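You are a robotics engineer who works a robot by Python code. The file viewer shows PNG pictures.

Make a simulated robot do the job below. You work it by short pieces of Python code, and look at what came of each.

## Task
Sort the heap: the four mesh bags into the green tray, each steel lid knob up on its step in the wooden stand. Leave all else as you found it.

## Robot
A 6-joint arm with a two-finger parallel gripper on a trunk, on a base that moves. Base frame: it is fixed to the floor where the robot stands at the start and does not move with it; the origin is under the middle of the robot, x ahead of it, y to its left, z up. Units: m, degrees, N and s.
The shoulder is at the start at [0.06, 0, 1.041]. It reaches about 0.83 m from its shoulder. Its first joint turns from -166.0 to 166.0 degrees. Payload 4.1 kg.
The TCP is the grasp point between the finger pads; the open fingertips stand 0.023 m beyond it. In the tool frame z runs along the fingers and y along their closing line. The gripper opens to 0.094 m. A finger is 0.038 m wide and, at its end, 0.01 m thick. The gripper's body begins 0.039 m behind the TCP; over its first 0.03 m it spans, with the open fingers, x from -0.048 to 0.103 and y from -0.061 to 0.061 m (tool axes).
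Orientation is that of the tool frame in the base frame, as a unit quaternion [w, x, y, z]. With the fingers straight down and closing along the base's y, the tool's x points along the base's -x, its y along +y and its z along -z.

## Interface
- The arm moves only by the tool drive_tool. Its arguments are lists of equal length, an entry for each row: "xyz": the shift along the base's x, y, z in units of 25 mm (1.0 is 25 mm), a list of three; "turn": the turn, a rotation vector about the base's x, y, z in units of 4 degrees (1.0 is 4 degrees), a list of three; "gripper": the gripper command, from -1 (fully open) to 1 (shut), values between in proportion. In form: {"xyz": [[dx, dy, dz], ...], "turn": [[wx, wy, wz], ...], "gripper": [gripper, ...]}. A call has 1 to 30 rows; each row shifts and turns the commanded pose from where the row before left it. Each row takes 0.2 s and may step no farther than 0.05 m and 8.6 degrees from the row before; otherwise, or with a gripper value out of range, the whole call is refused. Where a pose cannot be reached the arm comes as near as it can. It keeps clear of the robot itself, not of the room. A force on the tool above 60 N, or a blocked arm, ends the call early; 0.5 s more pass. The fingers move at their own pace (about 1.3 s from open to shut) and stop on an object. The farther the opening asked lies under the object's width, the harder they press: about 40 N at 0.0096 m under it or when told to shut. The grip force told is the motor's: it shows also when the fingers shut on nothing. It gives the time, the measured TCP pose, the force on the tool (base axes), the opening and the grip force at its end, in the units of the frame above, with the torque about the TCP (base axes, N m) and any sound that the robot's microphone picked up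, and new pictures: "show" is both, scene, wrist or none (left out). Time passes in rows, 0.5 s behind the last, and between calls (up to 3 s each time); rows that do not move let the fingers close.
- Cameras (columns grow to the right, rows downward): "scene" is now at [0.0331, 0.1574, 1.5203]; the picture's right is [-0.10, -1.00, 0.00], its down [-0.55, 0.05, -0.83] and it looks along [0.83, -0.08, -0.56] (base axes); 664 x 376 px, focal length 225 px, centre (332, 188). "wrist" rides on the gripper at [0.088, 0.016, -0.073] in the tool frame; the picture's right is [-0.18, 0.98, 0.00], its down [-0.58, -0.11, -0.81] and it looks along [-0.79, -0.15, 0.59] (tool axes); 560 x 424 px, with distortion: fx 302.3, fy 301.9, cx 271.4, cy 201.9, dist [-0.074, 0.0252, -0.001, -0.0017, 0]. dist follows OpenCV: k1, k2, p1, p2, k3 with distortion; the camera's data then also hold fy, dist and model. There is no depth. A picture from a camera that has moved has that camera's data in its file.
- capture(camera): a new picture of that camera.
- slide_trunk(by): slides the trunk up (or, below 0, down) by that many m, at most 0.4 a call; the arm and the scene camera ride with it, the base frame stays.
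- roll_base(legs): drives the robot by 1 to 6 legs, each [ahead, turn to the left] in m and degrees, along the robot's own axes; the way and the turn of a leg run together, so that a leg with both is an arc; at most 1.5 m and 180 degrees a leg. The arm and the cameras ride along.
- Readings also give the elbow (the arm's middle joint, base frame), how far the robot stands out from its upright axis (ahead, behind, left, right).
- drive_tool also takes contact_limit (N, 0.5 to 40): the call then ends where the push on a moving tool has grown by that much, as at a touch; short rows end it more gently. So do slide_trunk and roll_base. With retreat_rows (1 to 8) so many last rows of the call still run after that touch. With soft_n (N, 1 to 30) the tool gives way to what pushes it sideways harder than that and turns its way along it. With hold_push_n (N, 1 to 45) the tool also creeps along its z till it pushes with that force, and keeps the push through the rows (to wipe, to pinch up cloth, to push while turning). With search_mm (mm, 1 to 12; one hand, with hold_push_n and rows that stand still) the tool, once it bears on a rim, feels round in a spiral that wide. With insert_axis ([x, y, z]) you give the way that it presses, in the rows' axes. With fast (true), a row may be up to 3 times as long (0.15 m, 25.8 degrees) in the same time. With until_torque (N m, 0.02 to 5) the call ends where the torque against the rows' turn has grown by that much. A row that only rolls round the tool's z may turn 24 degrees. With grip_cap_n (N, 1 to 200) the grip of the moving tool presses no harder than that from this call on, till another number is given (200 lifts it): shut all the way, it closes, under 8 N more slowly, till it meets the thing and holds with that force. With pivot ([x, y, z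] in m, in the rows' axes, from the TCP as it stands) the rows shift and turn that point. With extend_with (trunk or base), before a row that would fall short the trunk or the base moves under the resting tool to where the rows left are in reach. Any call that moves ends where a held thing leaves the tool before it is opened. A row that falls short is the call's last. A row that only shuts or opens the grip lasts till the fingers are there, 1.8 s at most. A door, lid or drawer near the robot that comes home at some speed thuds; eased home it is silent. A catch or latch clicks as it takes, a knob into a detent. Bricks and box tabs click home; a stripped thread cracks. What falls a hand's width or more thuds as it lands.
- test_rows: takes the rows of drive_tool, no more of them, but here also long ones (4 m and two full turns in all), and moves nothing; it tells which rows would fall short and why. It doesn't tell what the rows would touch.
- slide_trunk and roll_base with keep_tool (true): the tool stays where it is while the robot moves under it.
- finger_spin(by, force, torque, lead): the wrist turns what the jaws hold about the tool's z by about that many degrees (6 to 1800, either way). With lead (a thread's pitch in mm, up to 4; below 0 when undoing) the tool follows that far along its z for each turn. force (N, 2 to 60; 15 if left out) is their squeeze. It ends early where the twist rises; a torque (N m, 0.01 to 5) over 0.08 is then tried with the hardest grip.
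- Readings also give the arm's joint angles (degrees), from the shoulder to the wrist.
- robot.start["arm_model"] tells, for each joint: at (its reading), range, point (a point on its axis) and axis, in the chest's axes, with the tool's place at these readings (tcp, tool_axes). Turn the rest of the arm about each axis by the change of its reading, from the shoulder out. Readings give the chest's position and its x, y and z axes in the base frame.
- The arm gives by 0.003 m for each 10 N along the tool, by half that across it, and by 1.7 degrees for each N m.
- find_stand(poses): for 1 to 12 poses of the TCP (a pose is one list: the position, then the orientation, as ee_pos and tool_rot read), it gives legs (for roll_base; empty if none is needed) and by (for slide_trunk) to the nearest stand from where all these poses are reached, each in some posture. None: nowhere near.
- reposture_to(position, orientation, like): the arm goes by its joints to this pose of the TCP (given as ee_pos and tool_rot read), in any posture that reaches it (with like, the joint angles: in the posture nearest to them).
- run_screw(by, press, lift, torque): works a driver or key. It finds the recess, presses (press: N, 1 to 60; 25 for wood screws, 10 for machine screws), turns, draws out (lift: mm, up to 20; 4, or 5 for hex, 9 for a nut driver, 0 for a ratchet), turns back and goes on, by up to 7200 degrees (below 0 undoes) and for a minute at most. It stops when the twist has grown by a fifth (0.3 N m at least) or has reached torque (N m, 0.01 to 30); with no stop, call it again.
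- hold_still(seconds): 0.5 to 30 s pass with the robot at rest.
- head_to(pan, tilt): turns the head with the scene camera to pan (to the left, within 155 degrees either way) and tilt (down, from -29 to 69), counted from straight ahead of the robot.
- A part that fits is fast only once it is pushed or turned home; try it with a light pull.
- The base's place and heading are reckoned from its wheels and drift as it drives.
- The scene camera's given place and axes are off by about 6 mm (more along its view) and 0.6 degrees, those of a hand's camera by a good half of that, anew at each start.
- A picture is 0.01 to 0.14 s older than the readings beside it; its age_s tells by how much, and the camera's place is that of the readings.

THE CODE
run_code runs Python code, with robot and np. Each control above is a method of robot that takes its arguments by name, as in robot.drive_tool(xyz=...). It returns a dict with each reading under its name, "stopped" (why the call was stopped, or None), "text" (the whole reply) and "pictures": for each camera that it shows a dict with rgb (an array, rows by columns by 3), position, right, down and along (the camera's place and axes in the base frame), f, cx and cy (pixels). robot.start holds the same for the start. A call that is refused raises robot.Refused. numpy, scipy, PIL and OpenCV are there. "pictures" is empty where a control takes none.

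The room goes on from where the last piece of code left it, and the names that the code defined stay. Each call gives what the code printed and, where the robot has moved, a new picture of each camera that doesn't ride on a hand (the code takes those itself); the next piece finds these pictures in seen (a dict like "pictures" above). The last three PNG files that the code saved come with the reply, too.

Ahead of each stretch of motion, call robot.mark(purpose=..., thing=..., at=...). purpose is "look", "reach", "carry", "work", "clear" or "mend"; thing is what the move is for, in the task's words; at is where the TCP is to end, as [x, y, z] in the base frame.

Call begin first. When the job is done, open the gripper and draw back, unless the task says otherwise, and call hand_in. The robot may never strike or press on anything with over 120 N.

Request:
begin()

```text
The code runs in /workdir/runs/start0.
clock: 0.0
ee_pos: [0.2628, -0.3127, 1.065]
tool_rot: [0.0, 0.0, 1.0, 0.0]
force: [0.9, -0.3, -0.4]
torque: [0.0, -0.02, -0.01]
opening: 0.094
gripper_force: 0.0
joint angles: [57.0, 2.8, 0.0, 112.3, 0.0, 64.9, -57.0]
elbow: [0.0887, -0.0432, 1.3477]
trunk travel left (down, up): [-0.471, 0.119]
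robot x, y, heading: [0.0015, -0.0014, -0.1]
stands out: [0.314, 0.255, 0.276, 0.373]
chest position: [0.0007, -0.0003, 1.0412]
chest axes: [[1.0, 0.0, 0.0], [0.0, 1.0, 0.0], [0.0, 0.0, 1.0]]
head pan, tilt: [-5.5, 33.8]
at 0 s; pictures: scene
```

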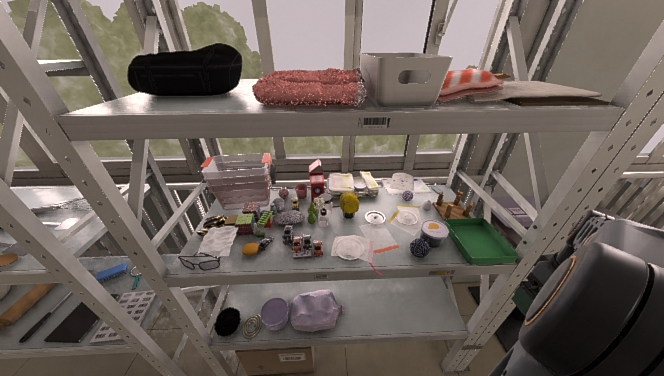

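```python
from PIL import Image
import cv2, json
print(robot.start.keys())
print(robot.start['arm_model'])
print(robot.start['text'])
p=robot.start['pictures']['scene']
print({k:v for k,v in p.items() if k!='rgb'})
im=Image.fromarray(p['rgb'])
im.crop((160,130,540,290)).resize((1520,640),Image.LANCZOS).save('a.png')
w=robot.capture(camera='wrist')
print(w.keys())
```

```text
dict_keys(['stopped', 'text', 'clock', 'ee_pos', 'tool_rot', 'force', 'torque', 'opening', 'gripper_force', 'joint angles', 'elbow', 'trunk travel left (down, up)', 'robot x, y, heading', 'stands out', 'chest position', 'chest axes', 'head pan, tilt', 'pictures', 'arm_model'])
{'at': [57.0, 2.85, 0.0, 112.27, -0.01, 64.88, -57.0], 'range': [[-164.0, 164.0], [-84.0, 118.0], [0.0, 0.0], [2.0, 147.0], [-164.0, 164.0], [-115.0, 115.0], [-172.0, 172.0]], 'point': [[0.06, 0.0, -0.1608], [0.06, 0.0, 0.0001], [0.0626, -0.0039, 0.0936], [0.0882, -0.0433, 0.31], [0.1497, -0.1381, 0.2971], [0.2627, -0.312, 0.1999], [0.2627, -0.312, 0.1299]], 'axis': [[0.0, 0.0, -1.0], [0.8386, 0.5447, 0.0], [0.0, 0.0, 0.0], [0.8386, 0.5447, 0.0], [0.4931, -0.7593, -0.4245], [0.8386, 0.5447, -0.0001], [-0.0001, -0.0001, -1.0]], 'slides': [False, False, False, False, False, False, False], 'tcp': [0.2627, -0.312, 0.0229], 'tool_axes': [[-1.0, 0.0, 0.0001], [0.0, 1.0, -0.0001], [-0.0001, -0.0001, -1.0]]}
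clock: 0.0
ee_pos: [0.2628, -0.3127, 1.065]
tool_rot: [0.0, 0.0, 1.0, 0.0]
force: [0.9, -0.3, -0.4]
torque: [0.0, -0.02, -0.01]
opening: 0.094
gripper_force: 0.0
joint angles: [57.0, 2.8, 0.0, 112.3, 0.0, 64.9, -57.0]
elbow: [0.0887, -0.0432, 1.3477]
trunk travel left (down, up): [-0.471, 0.119]
robot x, y, heading: [0.0015, -0.0014, -0.1]
stands out: [0.314, 0.255, 0.276, 0.373]
chest position: [0.0007, -0.0003, 1.0412]
chest axes: [[1.0, 0.0, 0.0], [0.0, 1.0, 0.0], [0.0, 0.0, 1.0]]
head pan, tilt: [-5.5, 33.8]
{'position': array([0.0331, 0.1574, 1.5203]), 'right': array([-0.0957, -0.9954,  0.    ]), 'down': array([-0.5533,  0.0532, -0.8313]), 'along': array([ 0.8275, -0.0796, -0.5559]), 'f': 224.8, 'cx': 332.0, 'cy': 188.0, 'age_s': 0.077}
dict_keys(['stopped', 'text', 'taken', 'pictures'])
at 0 s; pictures: a.png
```

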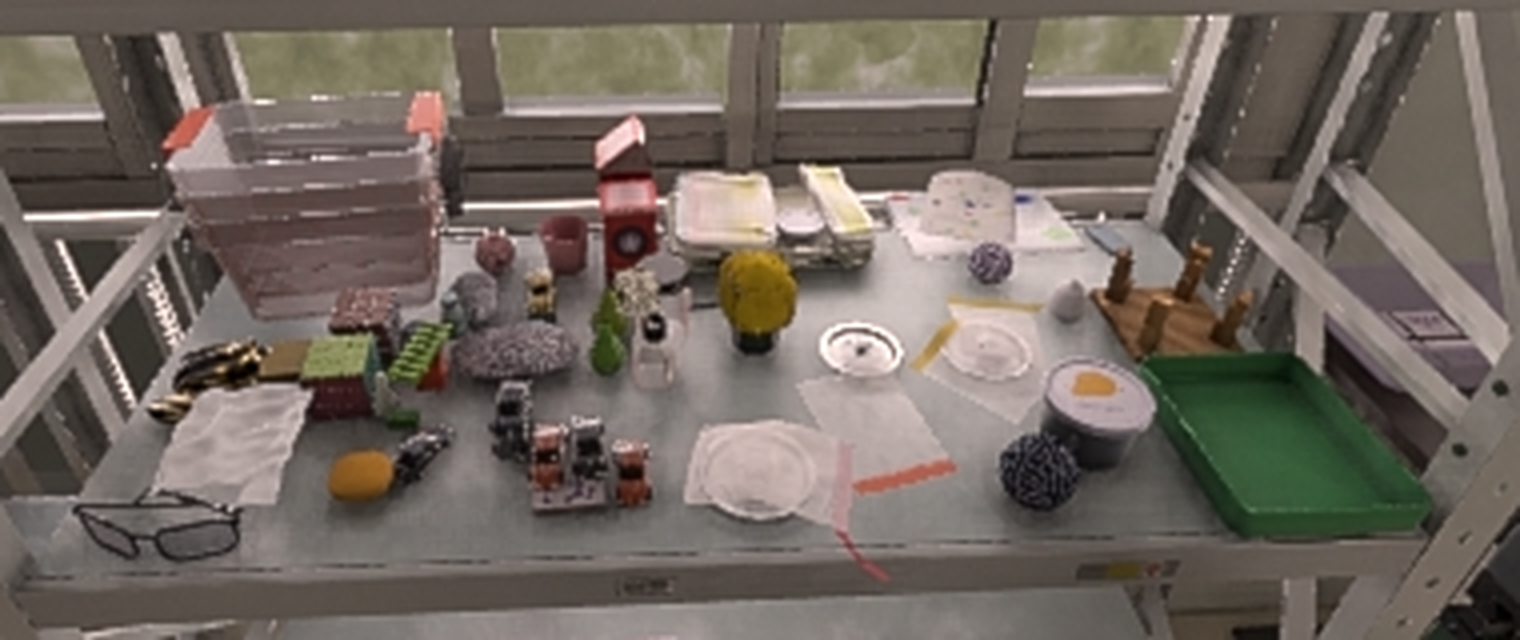

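```python
pw=w['pictures']['wrist']
print({k:v for k,v in pw.items() if k!='rgb'})
Image.fromarray(pw['rgb']).save('w.png')
im.crop((310,160,530,285)).resize((1540,875),Image.BICUBIC).save('a.png')
im.resize((1660,940),Image.BICUBIC).save('b.png')
```

```text
{'position': array([ 0.1759, -0.2963,  1.1368]), 'right': array([ 1.840e-01,  9.829e-01, -4.000e-04]), 'down': array([ 0.5825, -0.1087,  0.8055]), 'along': array([ 0.7917, -0.1485, -0.5926]), 'f': 302.3, 'cx': 271.4, 'cy': 201.9, 'fy': 301.9, 'dist': array([-0.074 ,  0.0252, -0.001 , -0.0017,  0.    ]), 'model': 'radial', 'age_s': 0.08}
at 0 s; pictures: w.png, a.png, b.png
```

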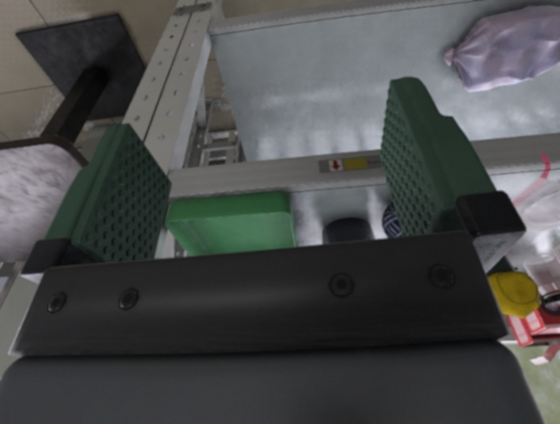

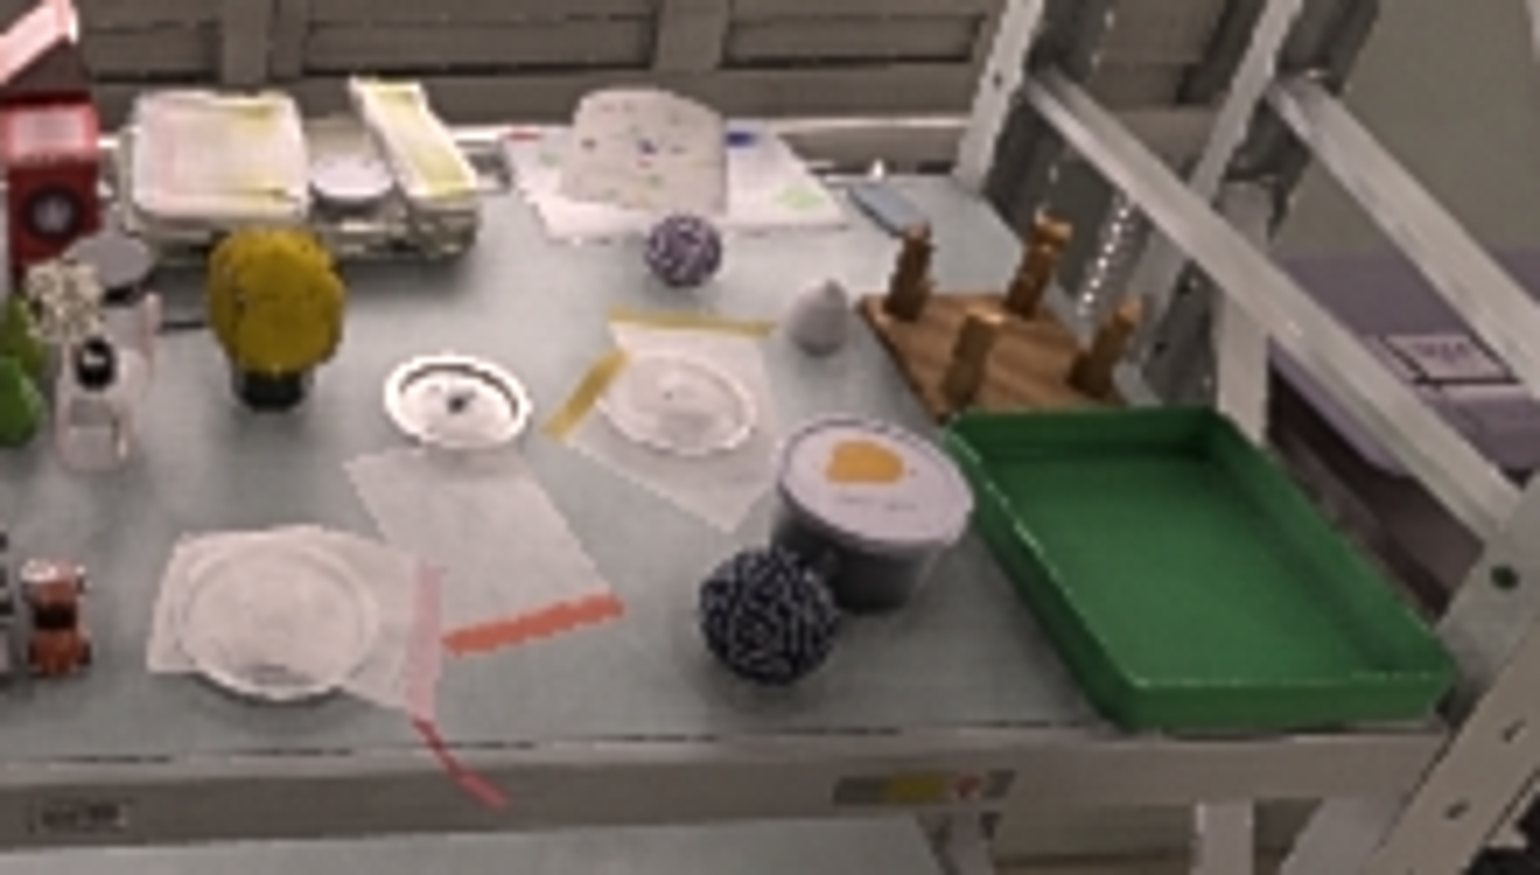

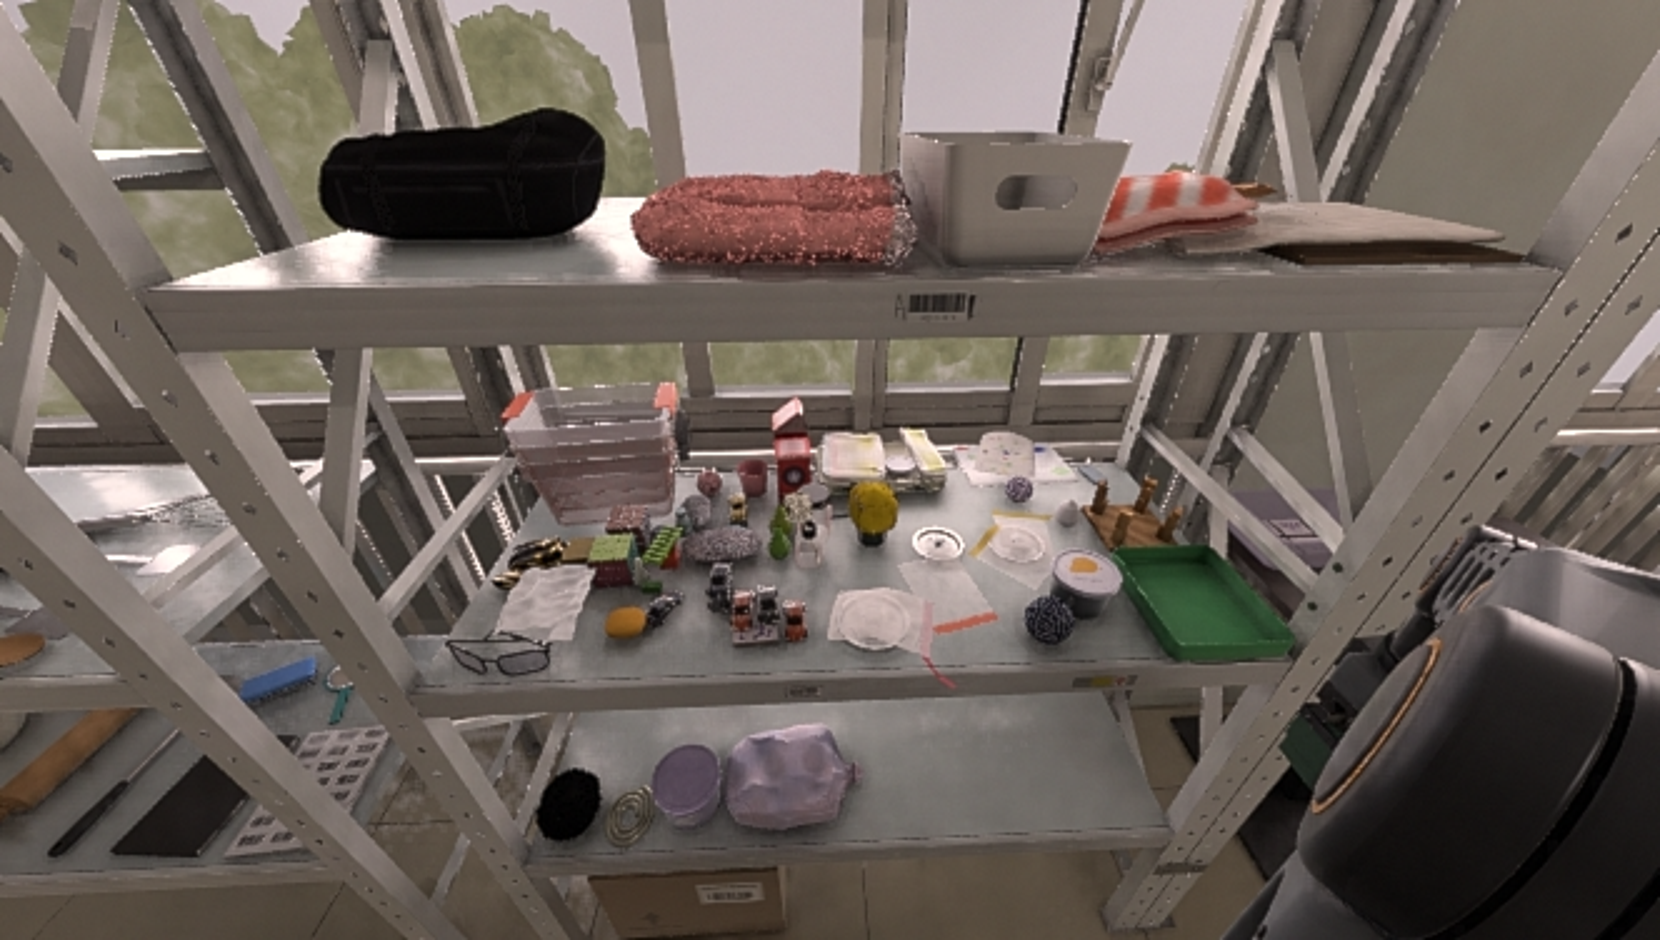

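```python
from scipy.spatial.transform import Rotation as R
np.set_printoptions(precision=4,suppress=True)
def ray(p,u,v):
    if 'dist' in p:
        K=np.array([[p['f'],0,p['cx']],[0,p['fy'],p['cy']],[0,0,1]])
        x,y=cv2.undistortPoints(np.array([[[u,v]]],float),K,np.array(p['dist'])).ravel()
    else:
        x,y=(u-p['cx'])/p['f'],(v-p['cy'])/p['f']
    d=p['along']+x*p['right']+y*p['down']
    return np.array(p['position']),d/np.linalg.norm(d)
def onz(p,u,v,z):
    o,d=ray(p,u,v); return o+d*(z-o[2])/d[2]
def onx(p,u,v,x):
    o,d=ray(p,u,v); return o+d*(x-o[0])/d[0]
def tri(*obs):
    A=np.zeros((3,3));b=np.zeros(3);rs=[]
    for (p,u,v) in obs:
        o,d=ray(p,u,v);M=np.eye(3)-np.outer(d,d);A+=M;b+=M@o;rs.append((o,M))
    X=np.linalg.solve(A,b)
    return X,[round(float(np.linalg.norm(M@(X-o))),4) for o,M in rs]
def proj(p,X):
    X=np.atleast_2d(X)-p['position']
    c=np.stack([X@p['right'],X@p['down'],X@p['along']],1)
    x=c[:,0]/c[:,2];y=c[:,1]/c[:,2]
    if 'dist' in p:
        k1,k2,p1,p2,k3=p['dist'];r2=x*x+y*y
        s=1+k1*r2+k2*r2**2+k3*r2**3
        x,y=x*s+2*p1*x*y+p2*(r2+2*x*x),y*s+p1*(r2+2*y*y)+2*p2*x*y
        return np.stack([p['f']*x+p['cx'],p['fy']*y+p['cy']],1)
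    return np.stack([p['f']*x+p['cx'],p['f']*y+p['cy']],1)
def zoom(p,box,s,name,grid=0):
    im=Image.fromarray(p['rgb']).crop(box).resize(((box[2]-box[0])*s,(box[3]-box[1])*s),Image.BICUBIC)
    if grid:
        from PIL import ImageDraw
        d=ImageDraw.Draw(im)
        for u in range((box[0]//grid+1)*grid,box[2],grid):
            d.line([((u-box[0]+.5)*s,0),((u-box[0]+.5)*s,8)],fill='yellow');d.text(((u-box[0])*s,10),str(u),fill='yellow')
        for v in range((box[1]//grid+1)*grid,box[3],grid):
            d.line([(0,(v-box[1]+.5)*s),(8,(v-box[1]+.5)*s)],fill='yellow');d.text((10,(v-box[1])*s),str(v),fill='yellow')
    im.save(name)
p0=p
print(tri((p0,447.5,272.4),(pw,336,165)))
print(tri((p0,440.5,272.4),(pw,355,164)))
print('tray front-left top',tri((p0,471,257.5),(pw,290,210)))
print('tray front-left bot',tri((p0,471,264),(pw,289,194)))
# front edge of the middle shelf
for z in (0.70,0.75,0.8):
    print(z,onz(p0,310,268,z),onz(p0,469,264.5,z),onz(p0,166,274,z))
```

```text
(array([ 0.4579, -0.2672,  0.8775]), [0.0021, 0.0021])
(array([ 0.4599, -0.2439,  0.8778]), [0.0021, 0.0021])
tray front-left top (array([ 0.4602, -0.328 ,  0.9387]), [0.0002, 0.0002])
tray front-left bot (array([ 0.4487, -0.3266,  0.9231]), [0.0009, 0.0009])
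0.7 [0.6494 0.1928 0.7   ] [ 0.6012 -0.496   0.7   ] [0.6775 0.7917 0.7   ]
0.75 [0.6119 0.1906 0.75  ] [ 0.5666 -0.4562  0.75  ] [0.6382 0.7531 0.75  ]
0.8 [0.5743 0.1885 0.8   ] [ 0.5319 -0.4163  0.8   ] [0.5989 0.7144 0.8   ]
at 0 s; pictures: none, as the robot has not moved
```

```python
Z=0.903
for n,(u,v) in dict(edgeL=(166,274),edgeM=(310,268),edgeR=(469,264.5),backR=(449,185),lid1=(375,217),lid2=(407,217.5),lid3=(349.5,247),ball=(419.5,252),tub=(434,243),yellow=(348.5,216),standFL=(445,219),standBL=(433,203),trayFL=(471,264),trayFR=(514,262),purple=(407.5,199),drop=(427,209),cars=(318,255)).items():
    print(n,onz(p0,u,v,Z))
a=onz(p0,166,274,Z);b=onz(p0,469,264.5,Z)
dirx=(b-a)/np.linalg.norm(b-a);n=np.array([-dirx[1],dirx[0],0]);print(dirx,n)
def onplane(p,u,v,a,n):
    o,d=ray(p,u,v);return o+d*((a-o)@n)/(d@n)
for u,v in [(60,116),(72,140),(332,111),(332,136),(610,130),(622,108),(310,278),(310,284)]:
    print((u,v),onplane(p0,u,v,a,n))
for u,v in [(517,262),(610,130),(166,274),(72,140)]:
    print('post',onplane(p0,u,v,a,n))
```

```text
edgeL [0.518  0.6347 0.903 ]
edgeM [0.4969 0.184  0.903 ]
edgeR [ 0.4606 -0.3343  0.903 ]
backR [ 0.9226 -0.5206  0.903 ]
lid1 [ 0.7199 -0.0875  0.903 ]
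lid2 [ 0.7042 -0.2183  0.903 ]
lid3 [0.5713 0.0433 0.903 ]
ball [ 0.5259 -0.1946  0.903 ]
tub [ 0.5605 -0.2639  0.903 ]
yellow [0.7366 0.0207 0.903 ]
standFL [ 0.6804 -0.3698  0.903 ]
standBL [ 0.7879 -0.3709  0.903 ]
trayFL [ 0.4618 -0.342   0.903 ]
trayFR [ 0.4557 -0.4885  0.903 ]
purple [ 0.8281 -0.2682  0.903 ]
drop [ 0.7496 -0.3252  0.903 ]
cars [0.5466 0.1561 0.903 ]
[-0.0591 -0.9982  0.    ] [ 0.9982 -0.0591  0.    ]
(60, 116) [0.5181 0.6369 1.3949]
(72, 140) [0.5186 0.6447 1.3464]
(332, 111) [0.4871 0.1137 1.3992]
(332, 136) [0.4871 0.1137 1.3475]
(610, 130) [ 0.4512 -0.4926  1.3527]
(622, 108) [ 0.4517 -0.485   1.3995]
(310, 278) [0.4915 0.1865 0.8583]
(310, 284) [0.4916 0.1883 0.8249]
post [ 0.4512 -0.4929  0.9082]
post [ 0.4512 -0.4926  1.3527]
post [0.518  0.6347 0.903 ]
post [0.5186 0.6447 1.3464]
at 0 s; pictures: none, as the robot has not moved
```

```python
robot.mark(purpose="look",thing="floor before the shelf",at=[0.263,-0.313,1.065])
r=robot.head_to(pan=-35,tilt=62)
print(r['text'])
p1=r['pictures']['scene']
Image.fromarray(p1['rgb']).resize((1328,752),Image.BICUBIC).save('b.png')
print({k:v for k,v in p1.items() if k!='rgb'})
```

```text
clock: 1.3
ee_pos: [0.2628, -0.3127, 1.065]
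tool_rot: [0.0, 0.0, 1.0, 0.0]
force: [0.4, 0.4, -0.1]
torque: [-0.01, -0.02, 0.04]
opening: 0.094
gripper_force: 0.0
joint angles: [57.0, 2.8, 0.0, 112.3, 0.0, 64.9, -57.0]
elbow: [0.0887, -0.0432, 1.3477]
trunk travel left (down, up): [-0.471, 0.119]
robot x, y, heading: [0.0015, -0.0014, -0.1]
stands out: [0.314, 0.255, 0.268, 0.373]
chest position: [0.0007, -0.0003, 1.0412]
chest axes: [[1.0, 0.0, 0.0], [0.0, 1.0, 0.0], [0.0, 0.0, 1.0]]
head pan, tilt: [-34.9, 62.0]
{'position': array([-0.0051,  0.128 ,  1.4798]), 'right': array([-0.5727, -0.8198,  0.    ]), 'down': array([-0.724 ,  0.5058, -0.469 ]), 'along': array([ 0.3845, -0.2686, -0.8832]), 'f': 224.8, 'cx': 332.0, 'cy': 188.0, 'age_s': 0.083}
at 1 s; pictures: scene, b.png
```

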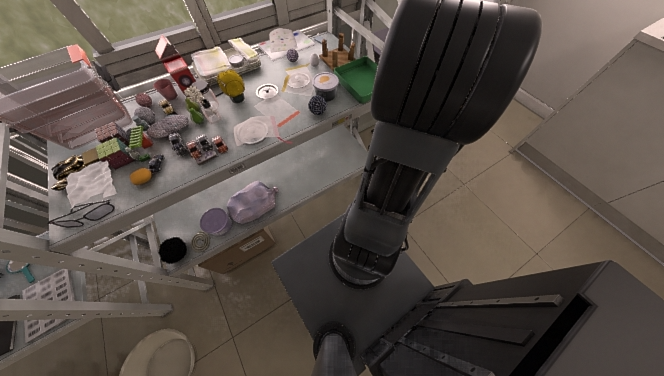

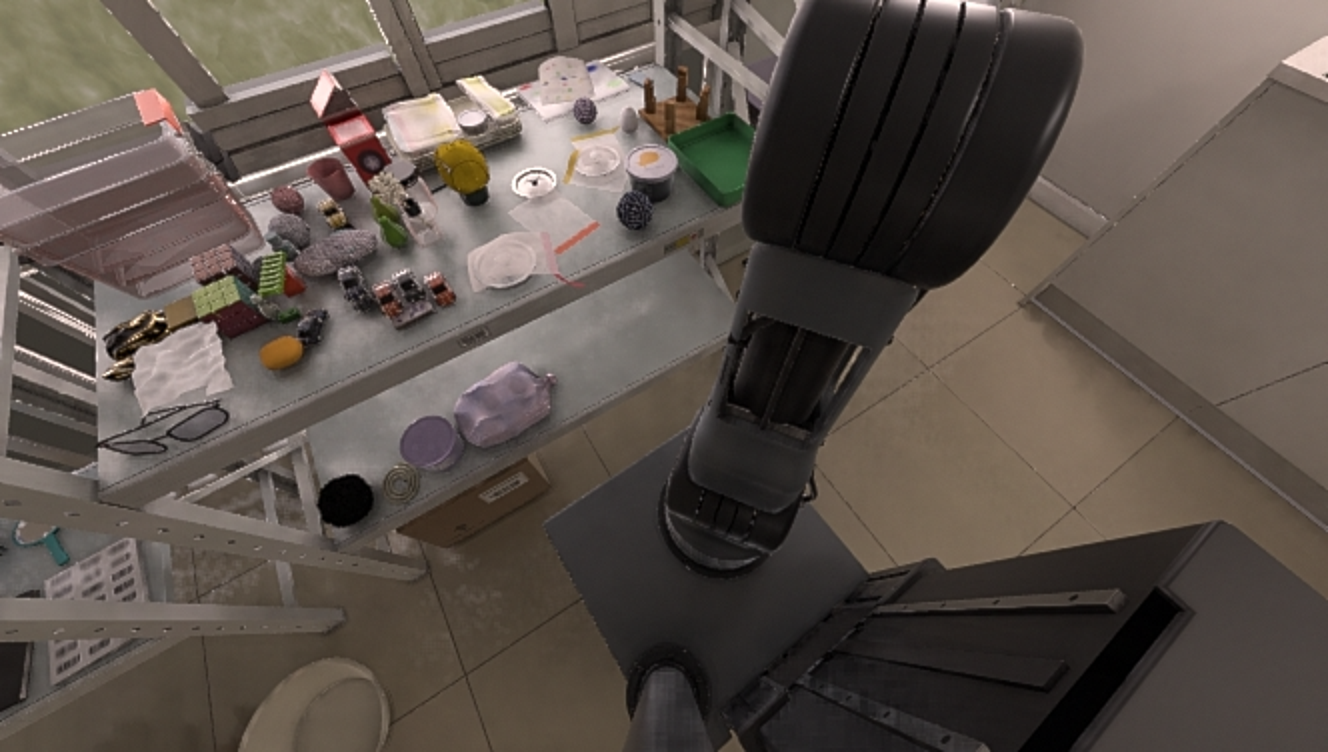

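```python
for n,(u,v) in dict(cab=(513,150),cab2=(663,265),postfoot=(212,288),bucket=(185,335),bucket2=(160,329)).items(): print(n,onz(p1,u,v,0))
print('plate',[onz(p1,u,v,0.85) for u,v in [(273,262),(343,215),(433,286)]])
print('bucket',onz(p1,185,335,0.3))
q=[0,0,1,0]
poses=[[0.57,0.04,0.92]+q,[0.72,-0.09,0.92]+q,[0.735,-0.43,0.92]+q,[0.735,-0.43,1.03]+q,[0.57,-0.41,1.0]+q,[0.7,-0.22,1.1]+q]
print(robot.find_stand(poses=poses))
zoom(p1,(220,25,380,155),9,'a.png',10)
```

```text
cab [ 0.0791 -1.7388  0.    ]
cab2 [-1.007  -1.7184  0.    ]
postfoot [0.4939 0.662  0.    ]
bucket [0.35  0.872 0.   ]
bucket2 [0.4582 0.9775 0.    ]
plate [array([0.1749, 0.1966, 0.85  ]), array([ 0.1756, -0.0382,  0.85  ]), array([-0.1142, -0.1131,  0.85  ])]
bucket [0.278  0.7212 0.3   ]
{'stopped': None, 'text': 'legs: [[0.0, -45.0], [0.3182, 0.0], [0.0, 45.0]]\nby: 0.0', 'legs': [[0.0, -45.0], [0.3182, 0.0], [0.0, 45.0]], 'by': 0.0, 'pictures': {}}
at 1 s; pictures: scene, a.png
```

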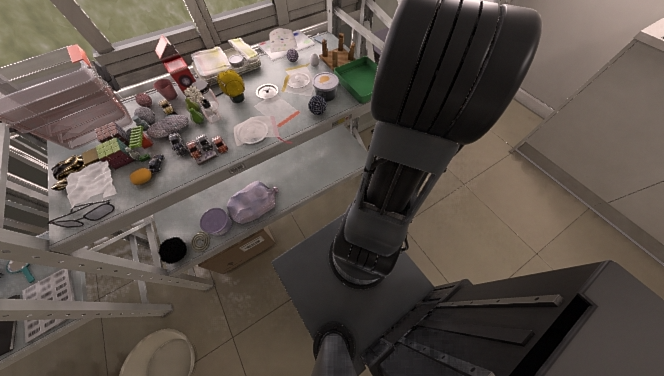

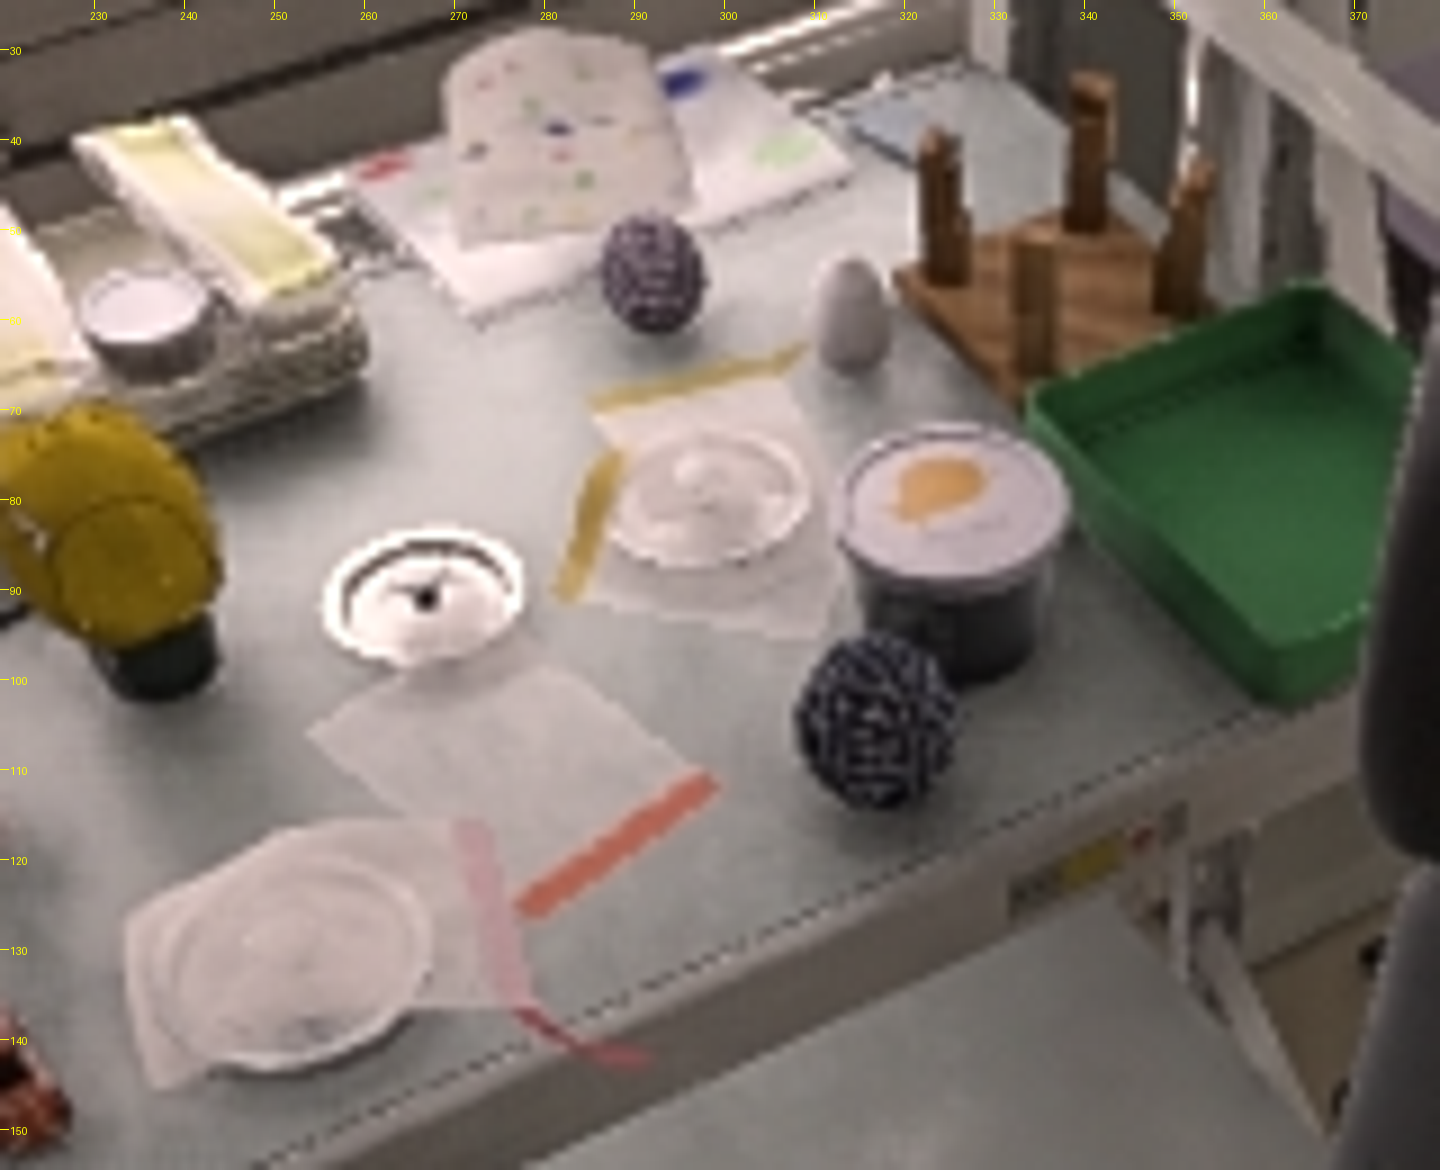

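```python
S={'r':r}
def st(r=None):
    if r is not None: S['r']=r
    return S['r']
def q2R(q): return R.from_quat([q[1],q[2],q[3],q[0]])
def R2q(r_): x,y,z,w_=r_.as_quat(); return [w_,x,y,z]
RD=q2R([0,0,1,0])
def ori(yaw=0,pitch=0,roll=0):
    # pitch>0: fingers lean ahead (tip away from the wrist along heading yaw)
    return R.from_euler('z',yaw,degrees=True)*R.from_euler('y',-pitch,degrees=True)*R.from_euler('x',roll,degrees=True)*RD
def gcmd(w_): return float(np.clip(1-2*w_/0.094,-1,1))
CMD={'p':np.array(r['ee_pos']),'R':q2R(r['tool_rot']),'g':-1.0}
def sync(r):
    CMD['p']=np.array(r['ee_pos']);CMD['R']=q2R(r['tool_rot'])
from scipy.interpolate import PchipInterpolator
from scipy.spatial.transform import Slerp
def plan(wps,step=0.03,astep=7.0,ease=True,n=None):
    """wps: list of (pos, Rot or None, grip or None); smooth path through them"""
    P=[CMD['p']];Rs=[CMD['R']];G=[CMD['g']]
    for w_ in wps:
        P.append(np.array(w_[0],float));Rs.append(w_[1] if len(w_)>1 and w_[1] is not None else Rs[-1]);G.append(w_[2] if len(w_)>2 and w_[2] is not None else G[-1])
    P=np.array(P)
    seg=[max(np.linalg.norm(P[i+1]-P[i])/step,np.degrees((Rs[i+1]*Rs[i].inv()).magnitude())/astep,1e-3) for i in range(len(P)-1)]
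    T=np.r_[0,np.cumsum(seg)]
    f=PchipInterpolator(T,P,axis=0) if len(P)>2 else (lambda t:P[0]+np.outer(t/T[-1],P[1]-P[0]))
    sl=Slerp(T,R.concatenate(Rs))
    N=n or max(1,int(np.ceil(T[-1]))+(1 if ease and T[-1]>2 else 0))
    while True:
        wts=np.ones(N)
        if ease and N>=4: wts[0]=wts[-1]=0.5
        t=np.clip(np.r_[0,np.cumsum(wts)]/wts.sum()*T[-1],0,T[-1])
        X=f(t);Q=sl(t)
        dx=np.diff(X,axis=0);dr=np.array([(Q[i+1]*Q[i].inv()).as_rotvec(degrees=True) for i in range(N)])
        if np.linalg.norm(dx,axis=1).max()<0.0495 and np.linalg.norm(dr,axis=1).max()<8.5: break
        N+=1
    g=np.interp(t[1:],T,G)
    return dict(xyz=(dx/0.025).tolist(),turn=(dr/4).tolist(),gripper=[float(x) for x in g]),X,Rs[-1],G[-1]
def brief(r):
    e=q2R(r['tool_rot'])*RD.inv()
    print('stop',r['stopped'],'| pos',r['ee_pos'],'ypr',np.round(e.as_euler('ZYX',degrees=True)*[1,-1,1],1),'F',r['force'],'T',r['torque'],'open',r['opening'],r['gripper_force'],'elbow',r['elbow'],'chest',r['chest position'],'J',r['joint angles'])
    for l in r['text'].split('\n'):
        if l.split(':')[0] not in ('clock','ee_pos','tool_rot','force','torque','opening','gripper_force','joint angles','elbow','trunk travel left (down, up)','robot x, y, heading','stands out','chest position','chest axes','head pan, tilt'): print('  >',l)
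def go(wps,step=0.03,astep=7.0,ease=True,n=None,hold=0,**kw):
    rows,X,Rn,g=plan(wps,step,astep,ease,n)
    for i in range(hold):
        rows['xyz'].append([0,0,0]);rows['turn'].append([0,0,0]);rows['gripper'].append(g)
    r=robot.drive_tool(**rows,**kw);st(r);CMD['g']=g
    sync(r)
    brief(r);return r
def test(wps,**kw):
    rows,X,Rn,g=plan(wps,**kw);t=robot.test_rows(**rows);print(len(rows['xyz']),'rows:',t['text']);return X
test([([0.26,-0.13,1.065],)])
test([([0.26,-0.13,1.185],)])
```

```text
8 rows: every row is in reach
9 rows: every row is in reach
at 1 s; pictures: scene
```

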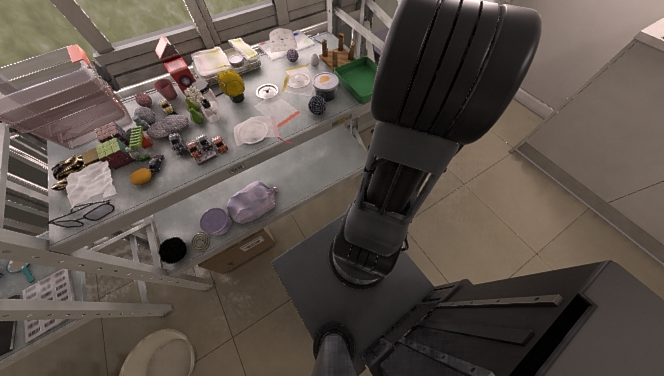

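```python
robot.mark(purpose="reach",thing="mesh bags on the shelf",at=[0.43,-0.35,1.065])
r=go([([0.26,-0.12,1.065],)],step=0.04)
r=robot.slide_trunk(by=-0.12,keep_tool=True);st(r);sync(r)
print(r['text'])
pw1=robot.capture(camera='wrist')['pictures']['wrist']
Image.fromarray(pw1['rgb']).save('w.png')
```

```text
stop None | pos [0.2604, -0.1187, 1.0679] ypr [ 0.  -0.  -0.2] F [-0.1, -0.9, -0.7] T [-0.02, 0.01, 0.01] open 0.094 0.2 elbow [-0.018, 0.0458, 1.3422] chest [0.0006, -0.0002, 1.0412] J [30.6, -23.6, 0.0, 136.6, -0.2, 67.0, -30.5]
  > joints allow a turn about the tool's z of: [200.0, -140.0]
clock: 5.3
ee_pos: [0.2596, -0.1186, 1.0676]
tool_rot: [0.0, 0.001, 1.0, 0.0]
force: [-0.4, -0.3, 0.0]
torque: [0.04, -0.01, -0.01]
opening: 0.094
gripper_force: 0.0
joint angles: [30.8, -26.2, 0.0, 117.7, 0.0, 88.4, -30.8]
elbow: [-0.0287, 0.0552, 1.2165]
trunk travel left (down, up): [-0.351, 0.239]
robot x, y, heading: [0.0015, -0.0014, -0.1]
stands out: [0.311, 0.255, 0.268, 0.268]
chest position: [-0.0009, 0.0009, 0.921]
chest axes: [[1.0, 0.0, 0.0], [0.0, 1.0, -0.0001], [0.0, 0.0001, 1.0]]
head pan, tilt: [-34.9, 62.0]
at 5 s; pictures: scene, w.png
```

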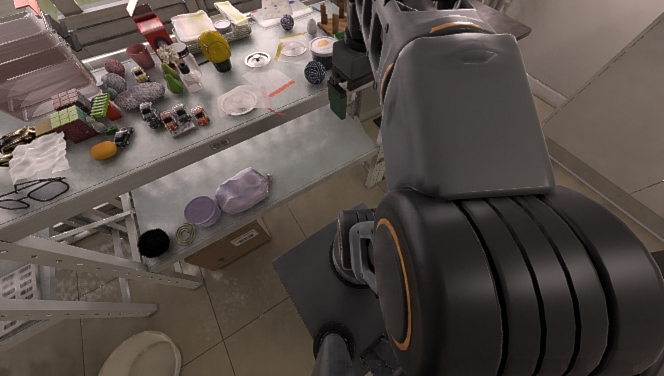

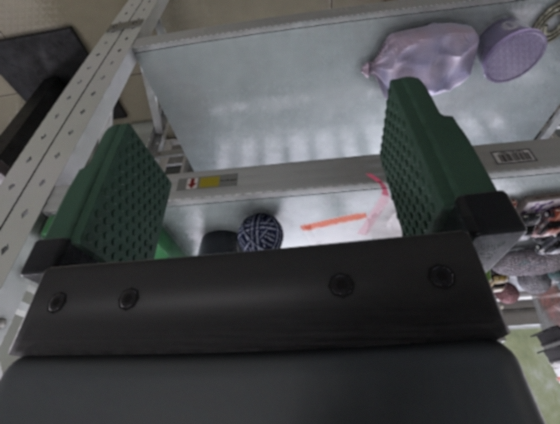

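```python
robot.mark(purpose="reach",thing="mesh bags on the shelf",at=[0.41,-0.33,1.067])
r=robot.roll_base(legs=[[0,-75],[0.09,0],[0.185,71.6]]);st(r);sync(r)
print(r['text'])
r=robot.head_to(pan=-10,tilt=45);st(r);sync(r)
p2=r['pictures']['scene']
print({k:v for k,v in p2.items() if k!='rgb'})
Image.fromarray(p2['rgb']).resize((1660,940),Image.BICUBIC).save('b.png')
pw2=robot.capture(camera='wrist')['pictures']['wrist']
Image.fromarray(pw2['rgb']).resize((1120,848),Image.BICUBIC).save('w.png')
```

```text
clock: 12.5
ee_pos: [0.4166, -0.3248, 1.0665]
tool_rot: [0.0, 0.031, 1.0, 0.0]
force: [0.0, -0.1, -0.3]
torque: [0.04, -0.02, 0.04]
opening: 0.094
gripper_force: 0.1
joint angles: [30.6, -26.1, 0.0, 117.8, 0.0, 88.3, -30.6]
elbow: [0.1361, -0.1354, 1.2186]
trunk travel left (down, up): [-0.352, 0.238]
robot x, y, heading: [0.1664, -0.1894, -3.4]
stands out: [0.312, 0.255, 0.268, 0.268]
chest position: [0.1644, -0.1896, 0.9222]
chest axes: [[0.998, -0.0634, -0.0003], [0.0634, 0.998, -0.0001], [0.0003, 0.0, 1.0]]
head pan, tilt: [-34.9, 62.0]
{'position': array([ 0.1971, -0.0395,  1.3829]), 'right': array([-0.2341, -0.9722,  0.    ]), 'down': array([-0.6885,  0.1657, -0.706 ]), 'along': array([ 0.6864, -0.1653, -0.7082]), 'f': 224.8, 'cx': 332.0, 'cy': 188.0, 'age_s': 0.088}
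at 14 s; pictures: scene, b.png, w.png
```

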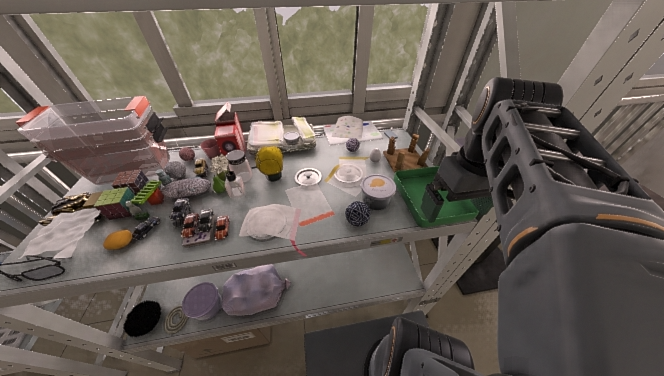

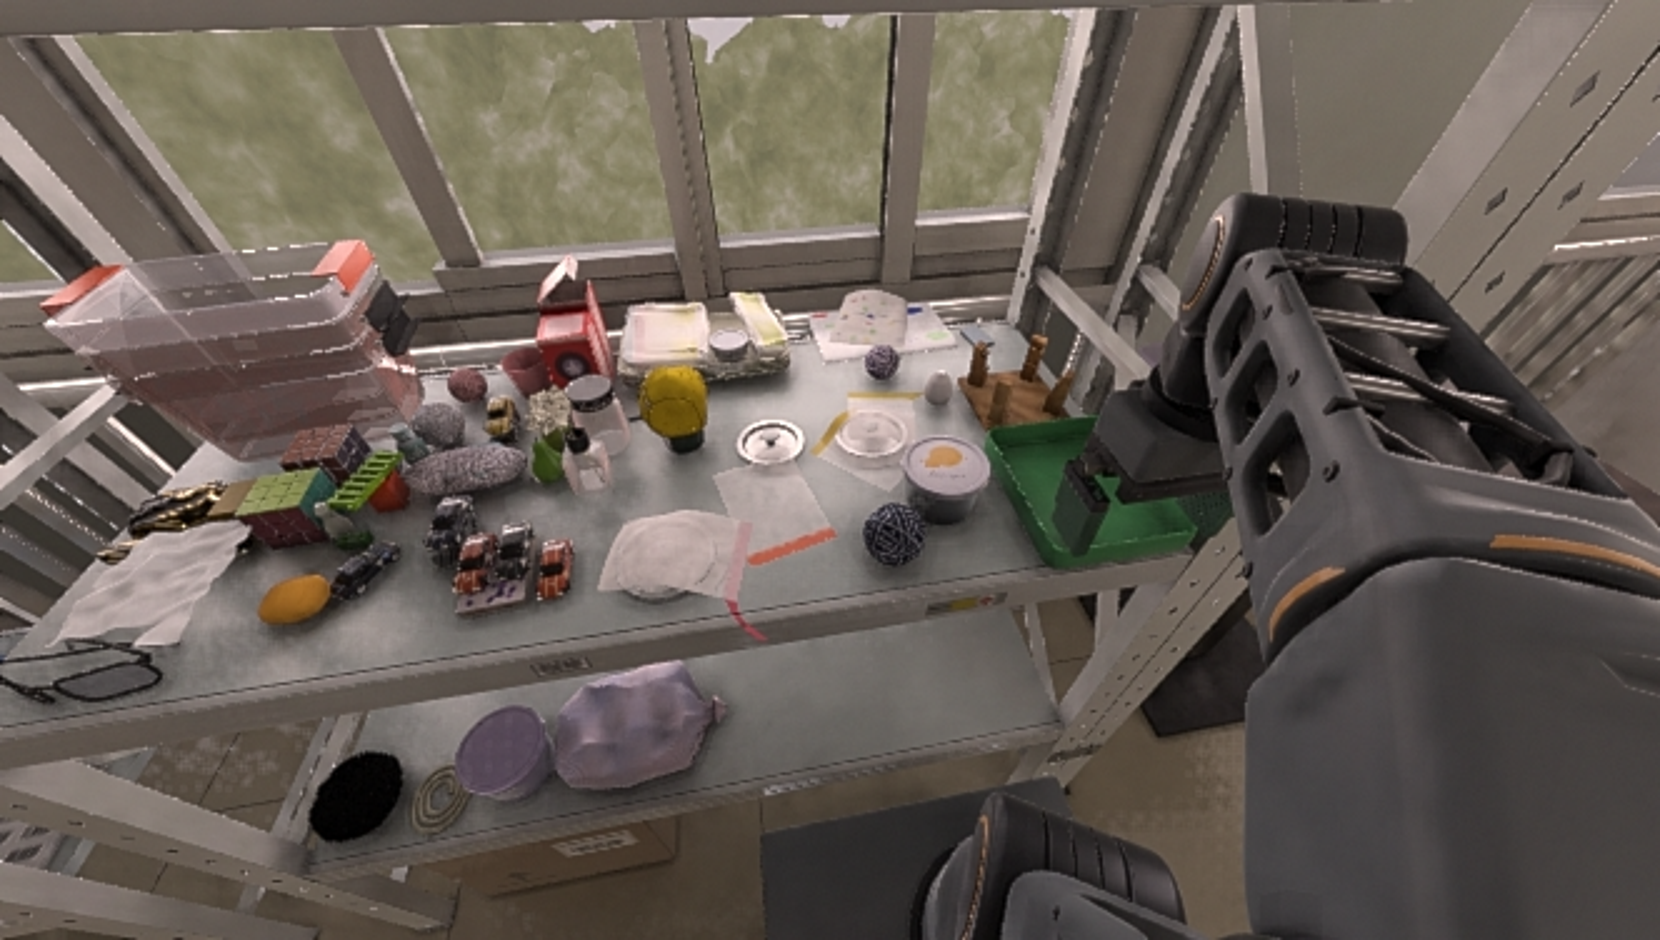

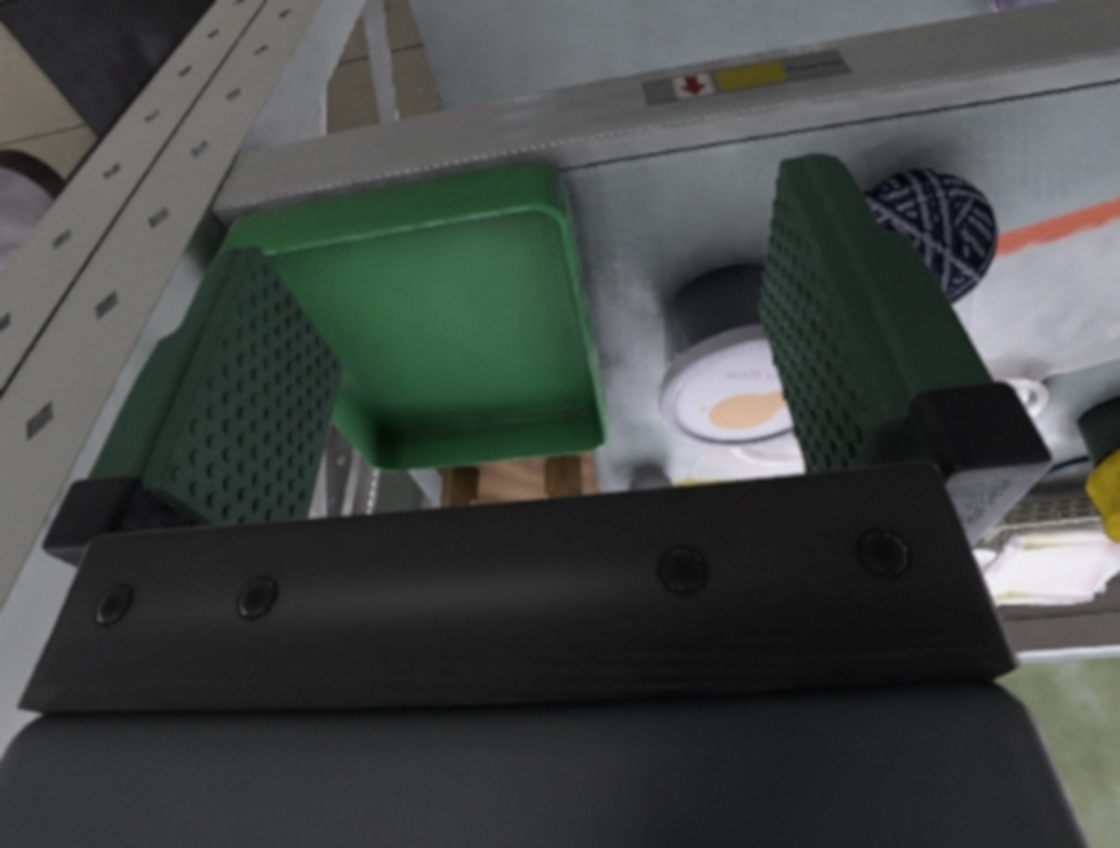

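```python
def cap(cam,n=4):
    ps=[robot.capture(camera=cam)['pictures'][cam] for i in range(n)]
    p=dict(ps[-1]);p['rgb']=np.clip(np.mean([q['rgb'].astype(float) for q in ps],0)+.5,0,255).astype(np.uint8);return p
p2=cap('scene',8);pw2=cap('wrist',4)
zoom(p2,(230,145,400,262),9,'a.png',10)
zoom(p2,(360,120,490,235),10,'b.png',10)
print('arrow',tri((p2,394.5,239.8),(pw2,346,42.5)),tri((p0,447.5,272.4),(pw,336,165),(pw1,191,184)))
print('yellow',tri((p2,386,241),(pw2,375.5,38.5)))
```

```text
arrow (array([ 0.4662, -0.2702,  0.8776]), [0.0006, 0.0006]) (array([ 0.4578, -0.267 ,  0.8788]), [0.0028, 0.0014, 0.0016])
yellow (array([ 0.4664, -0.246 ,  0.8811]), [0.0008, 0.0008])
at 14 s; pictures: a.png, b.png
```

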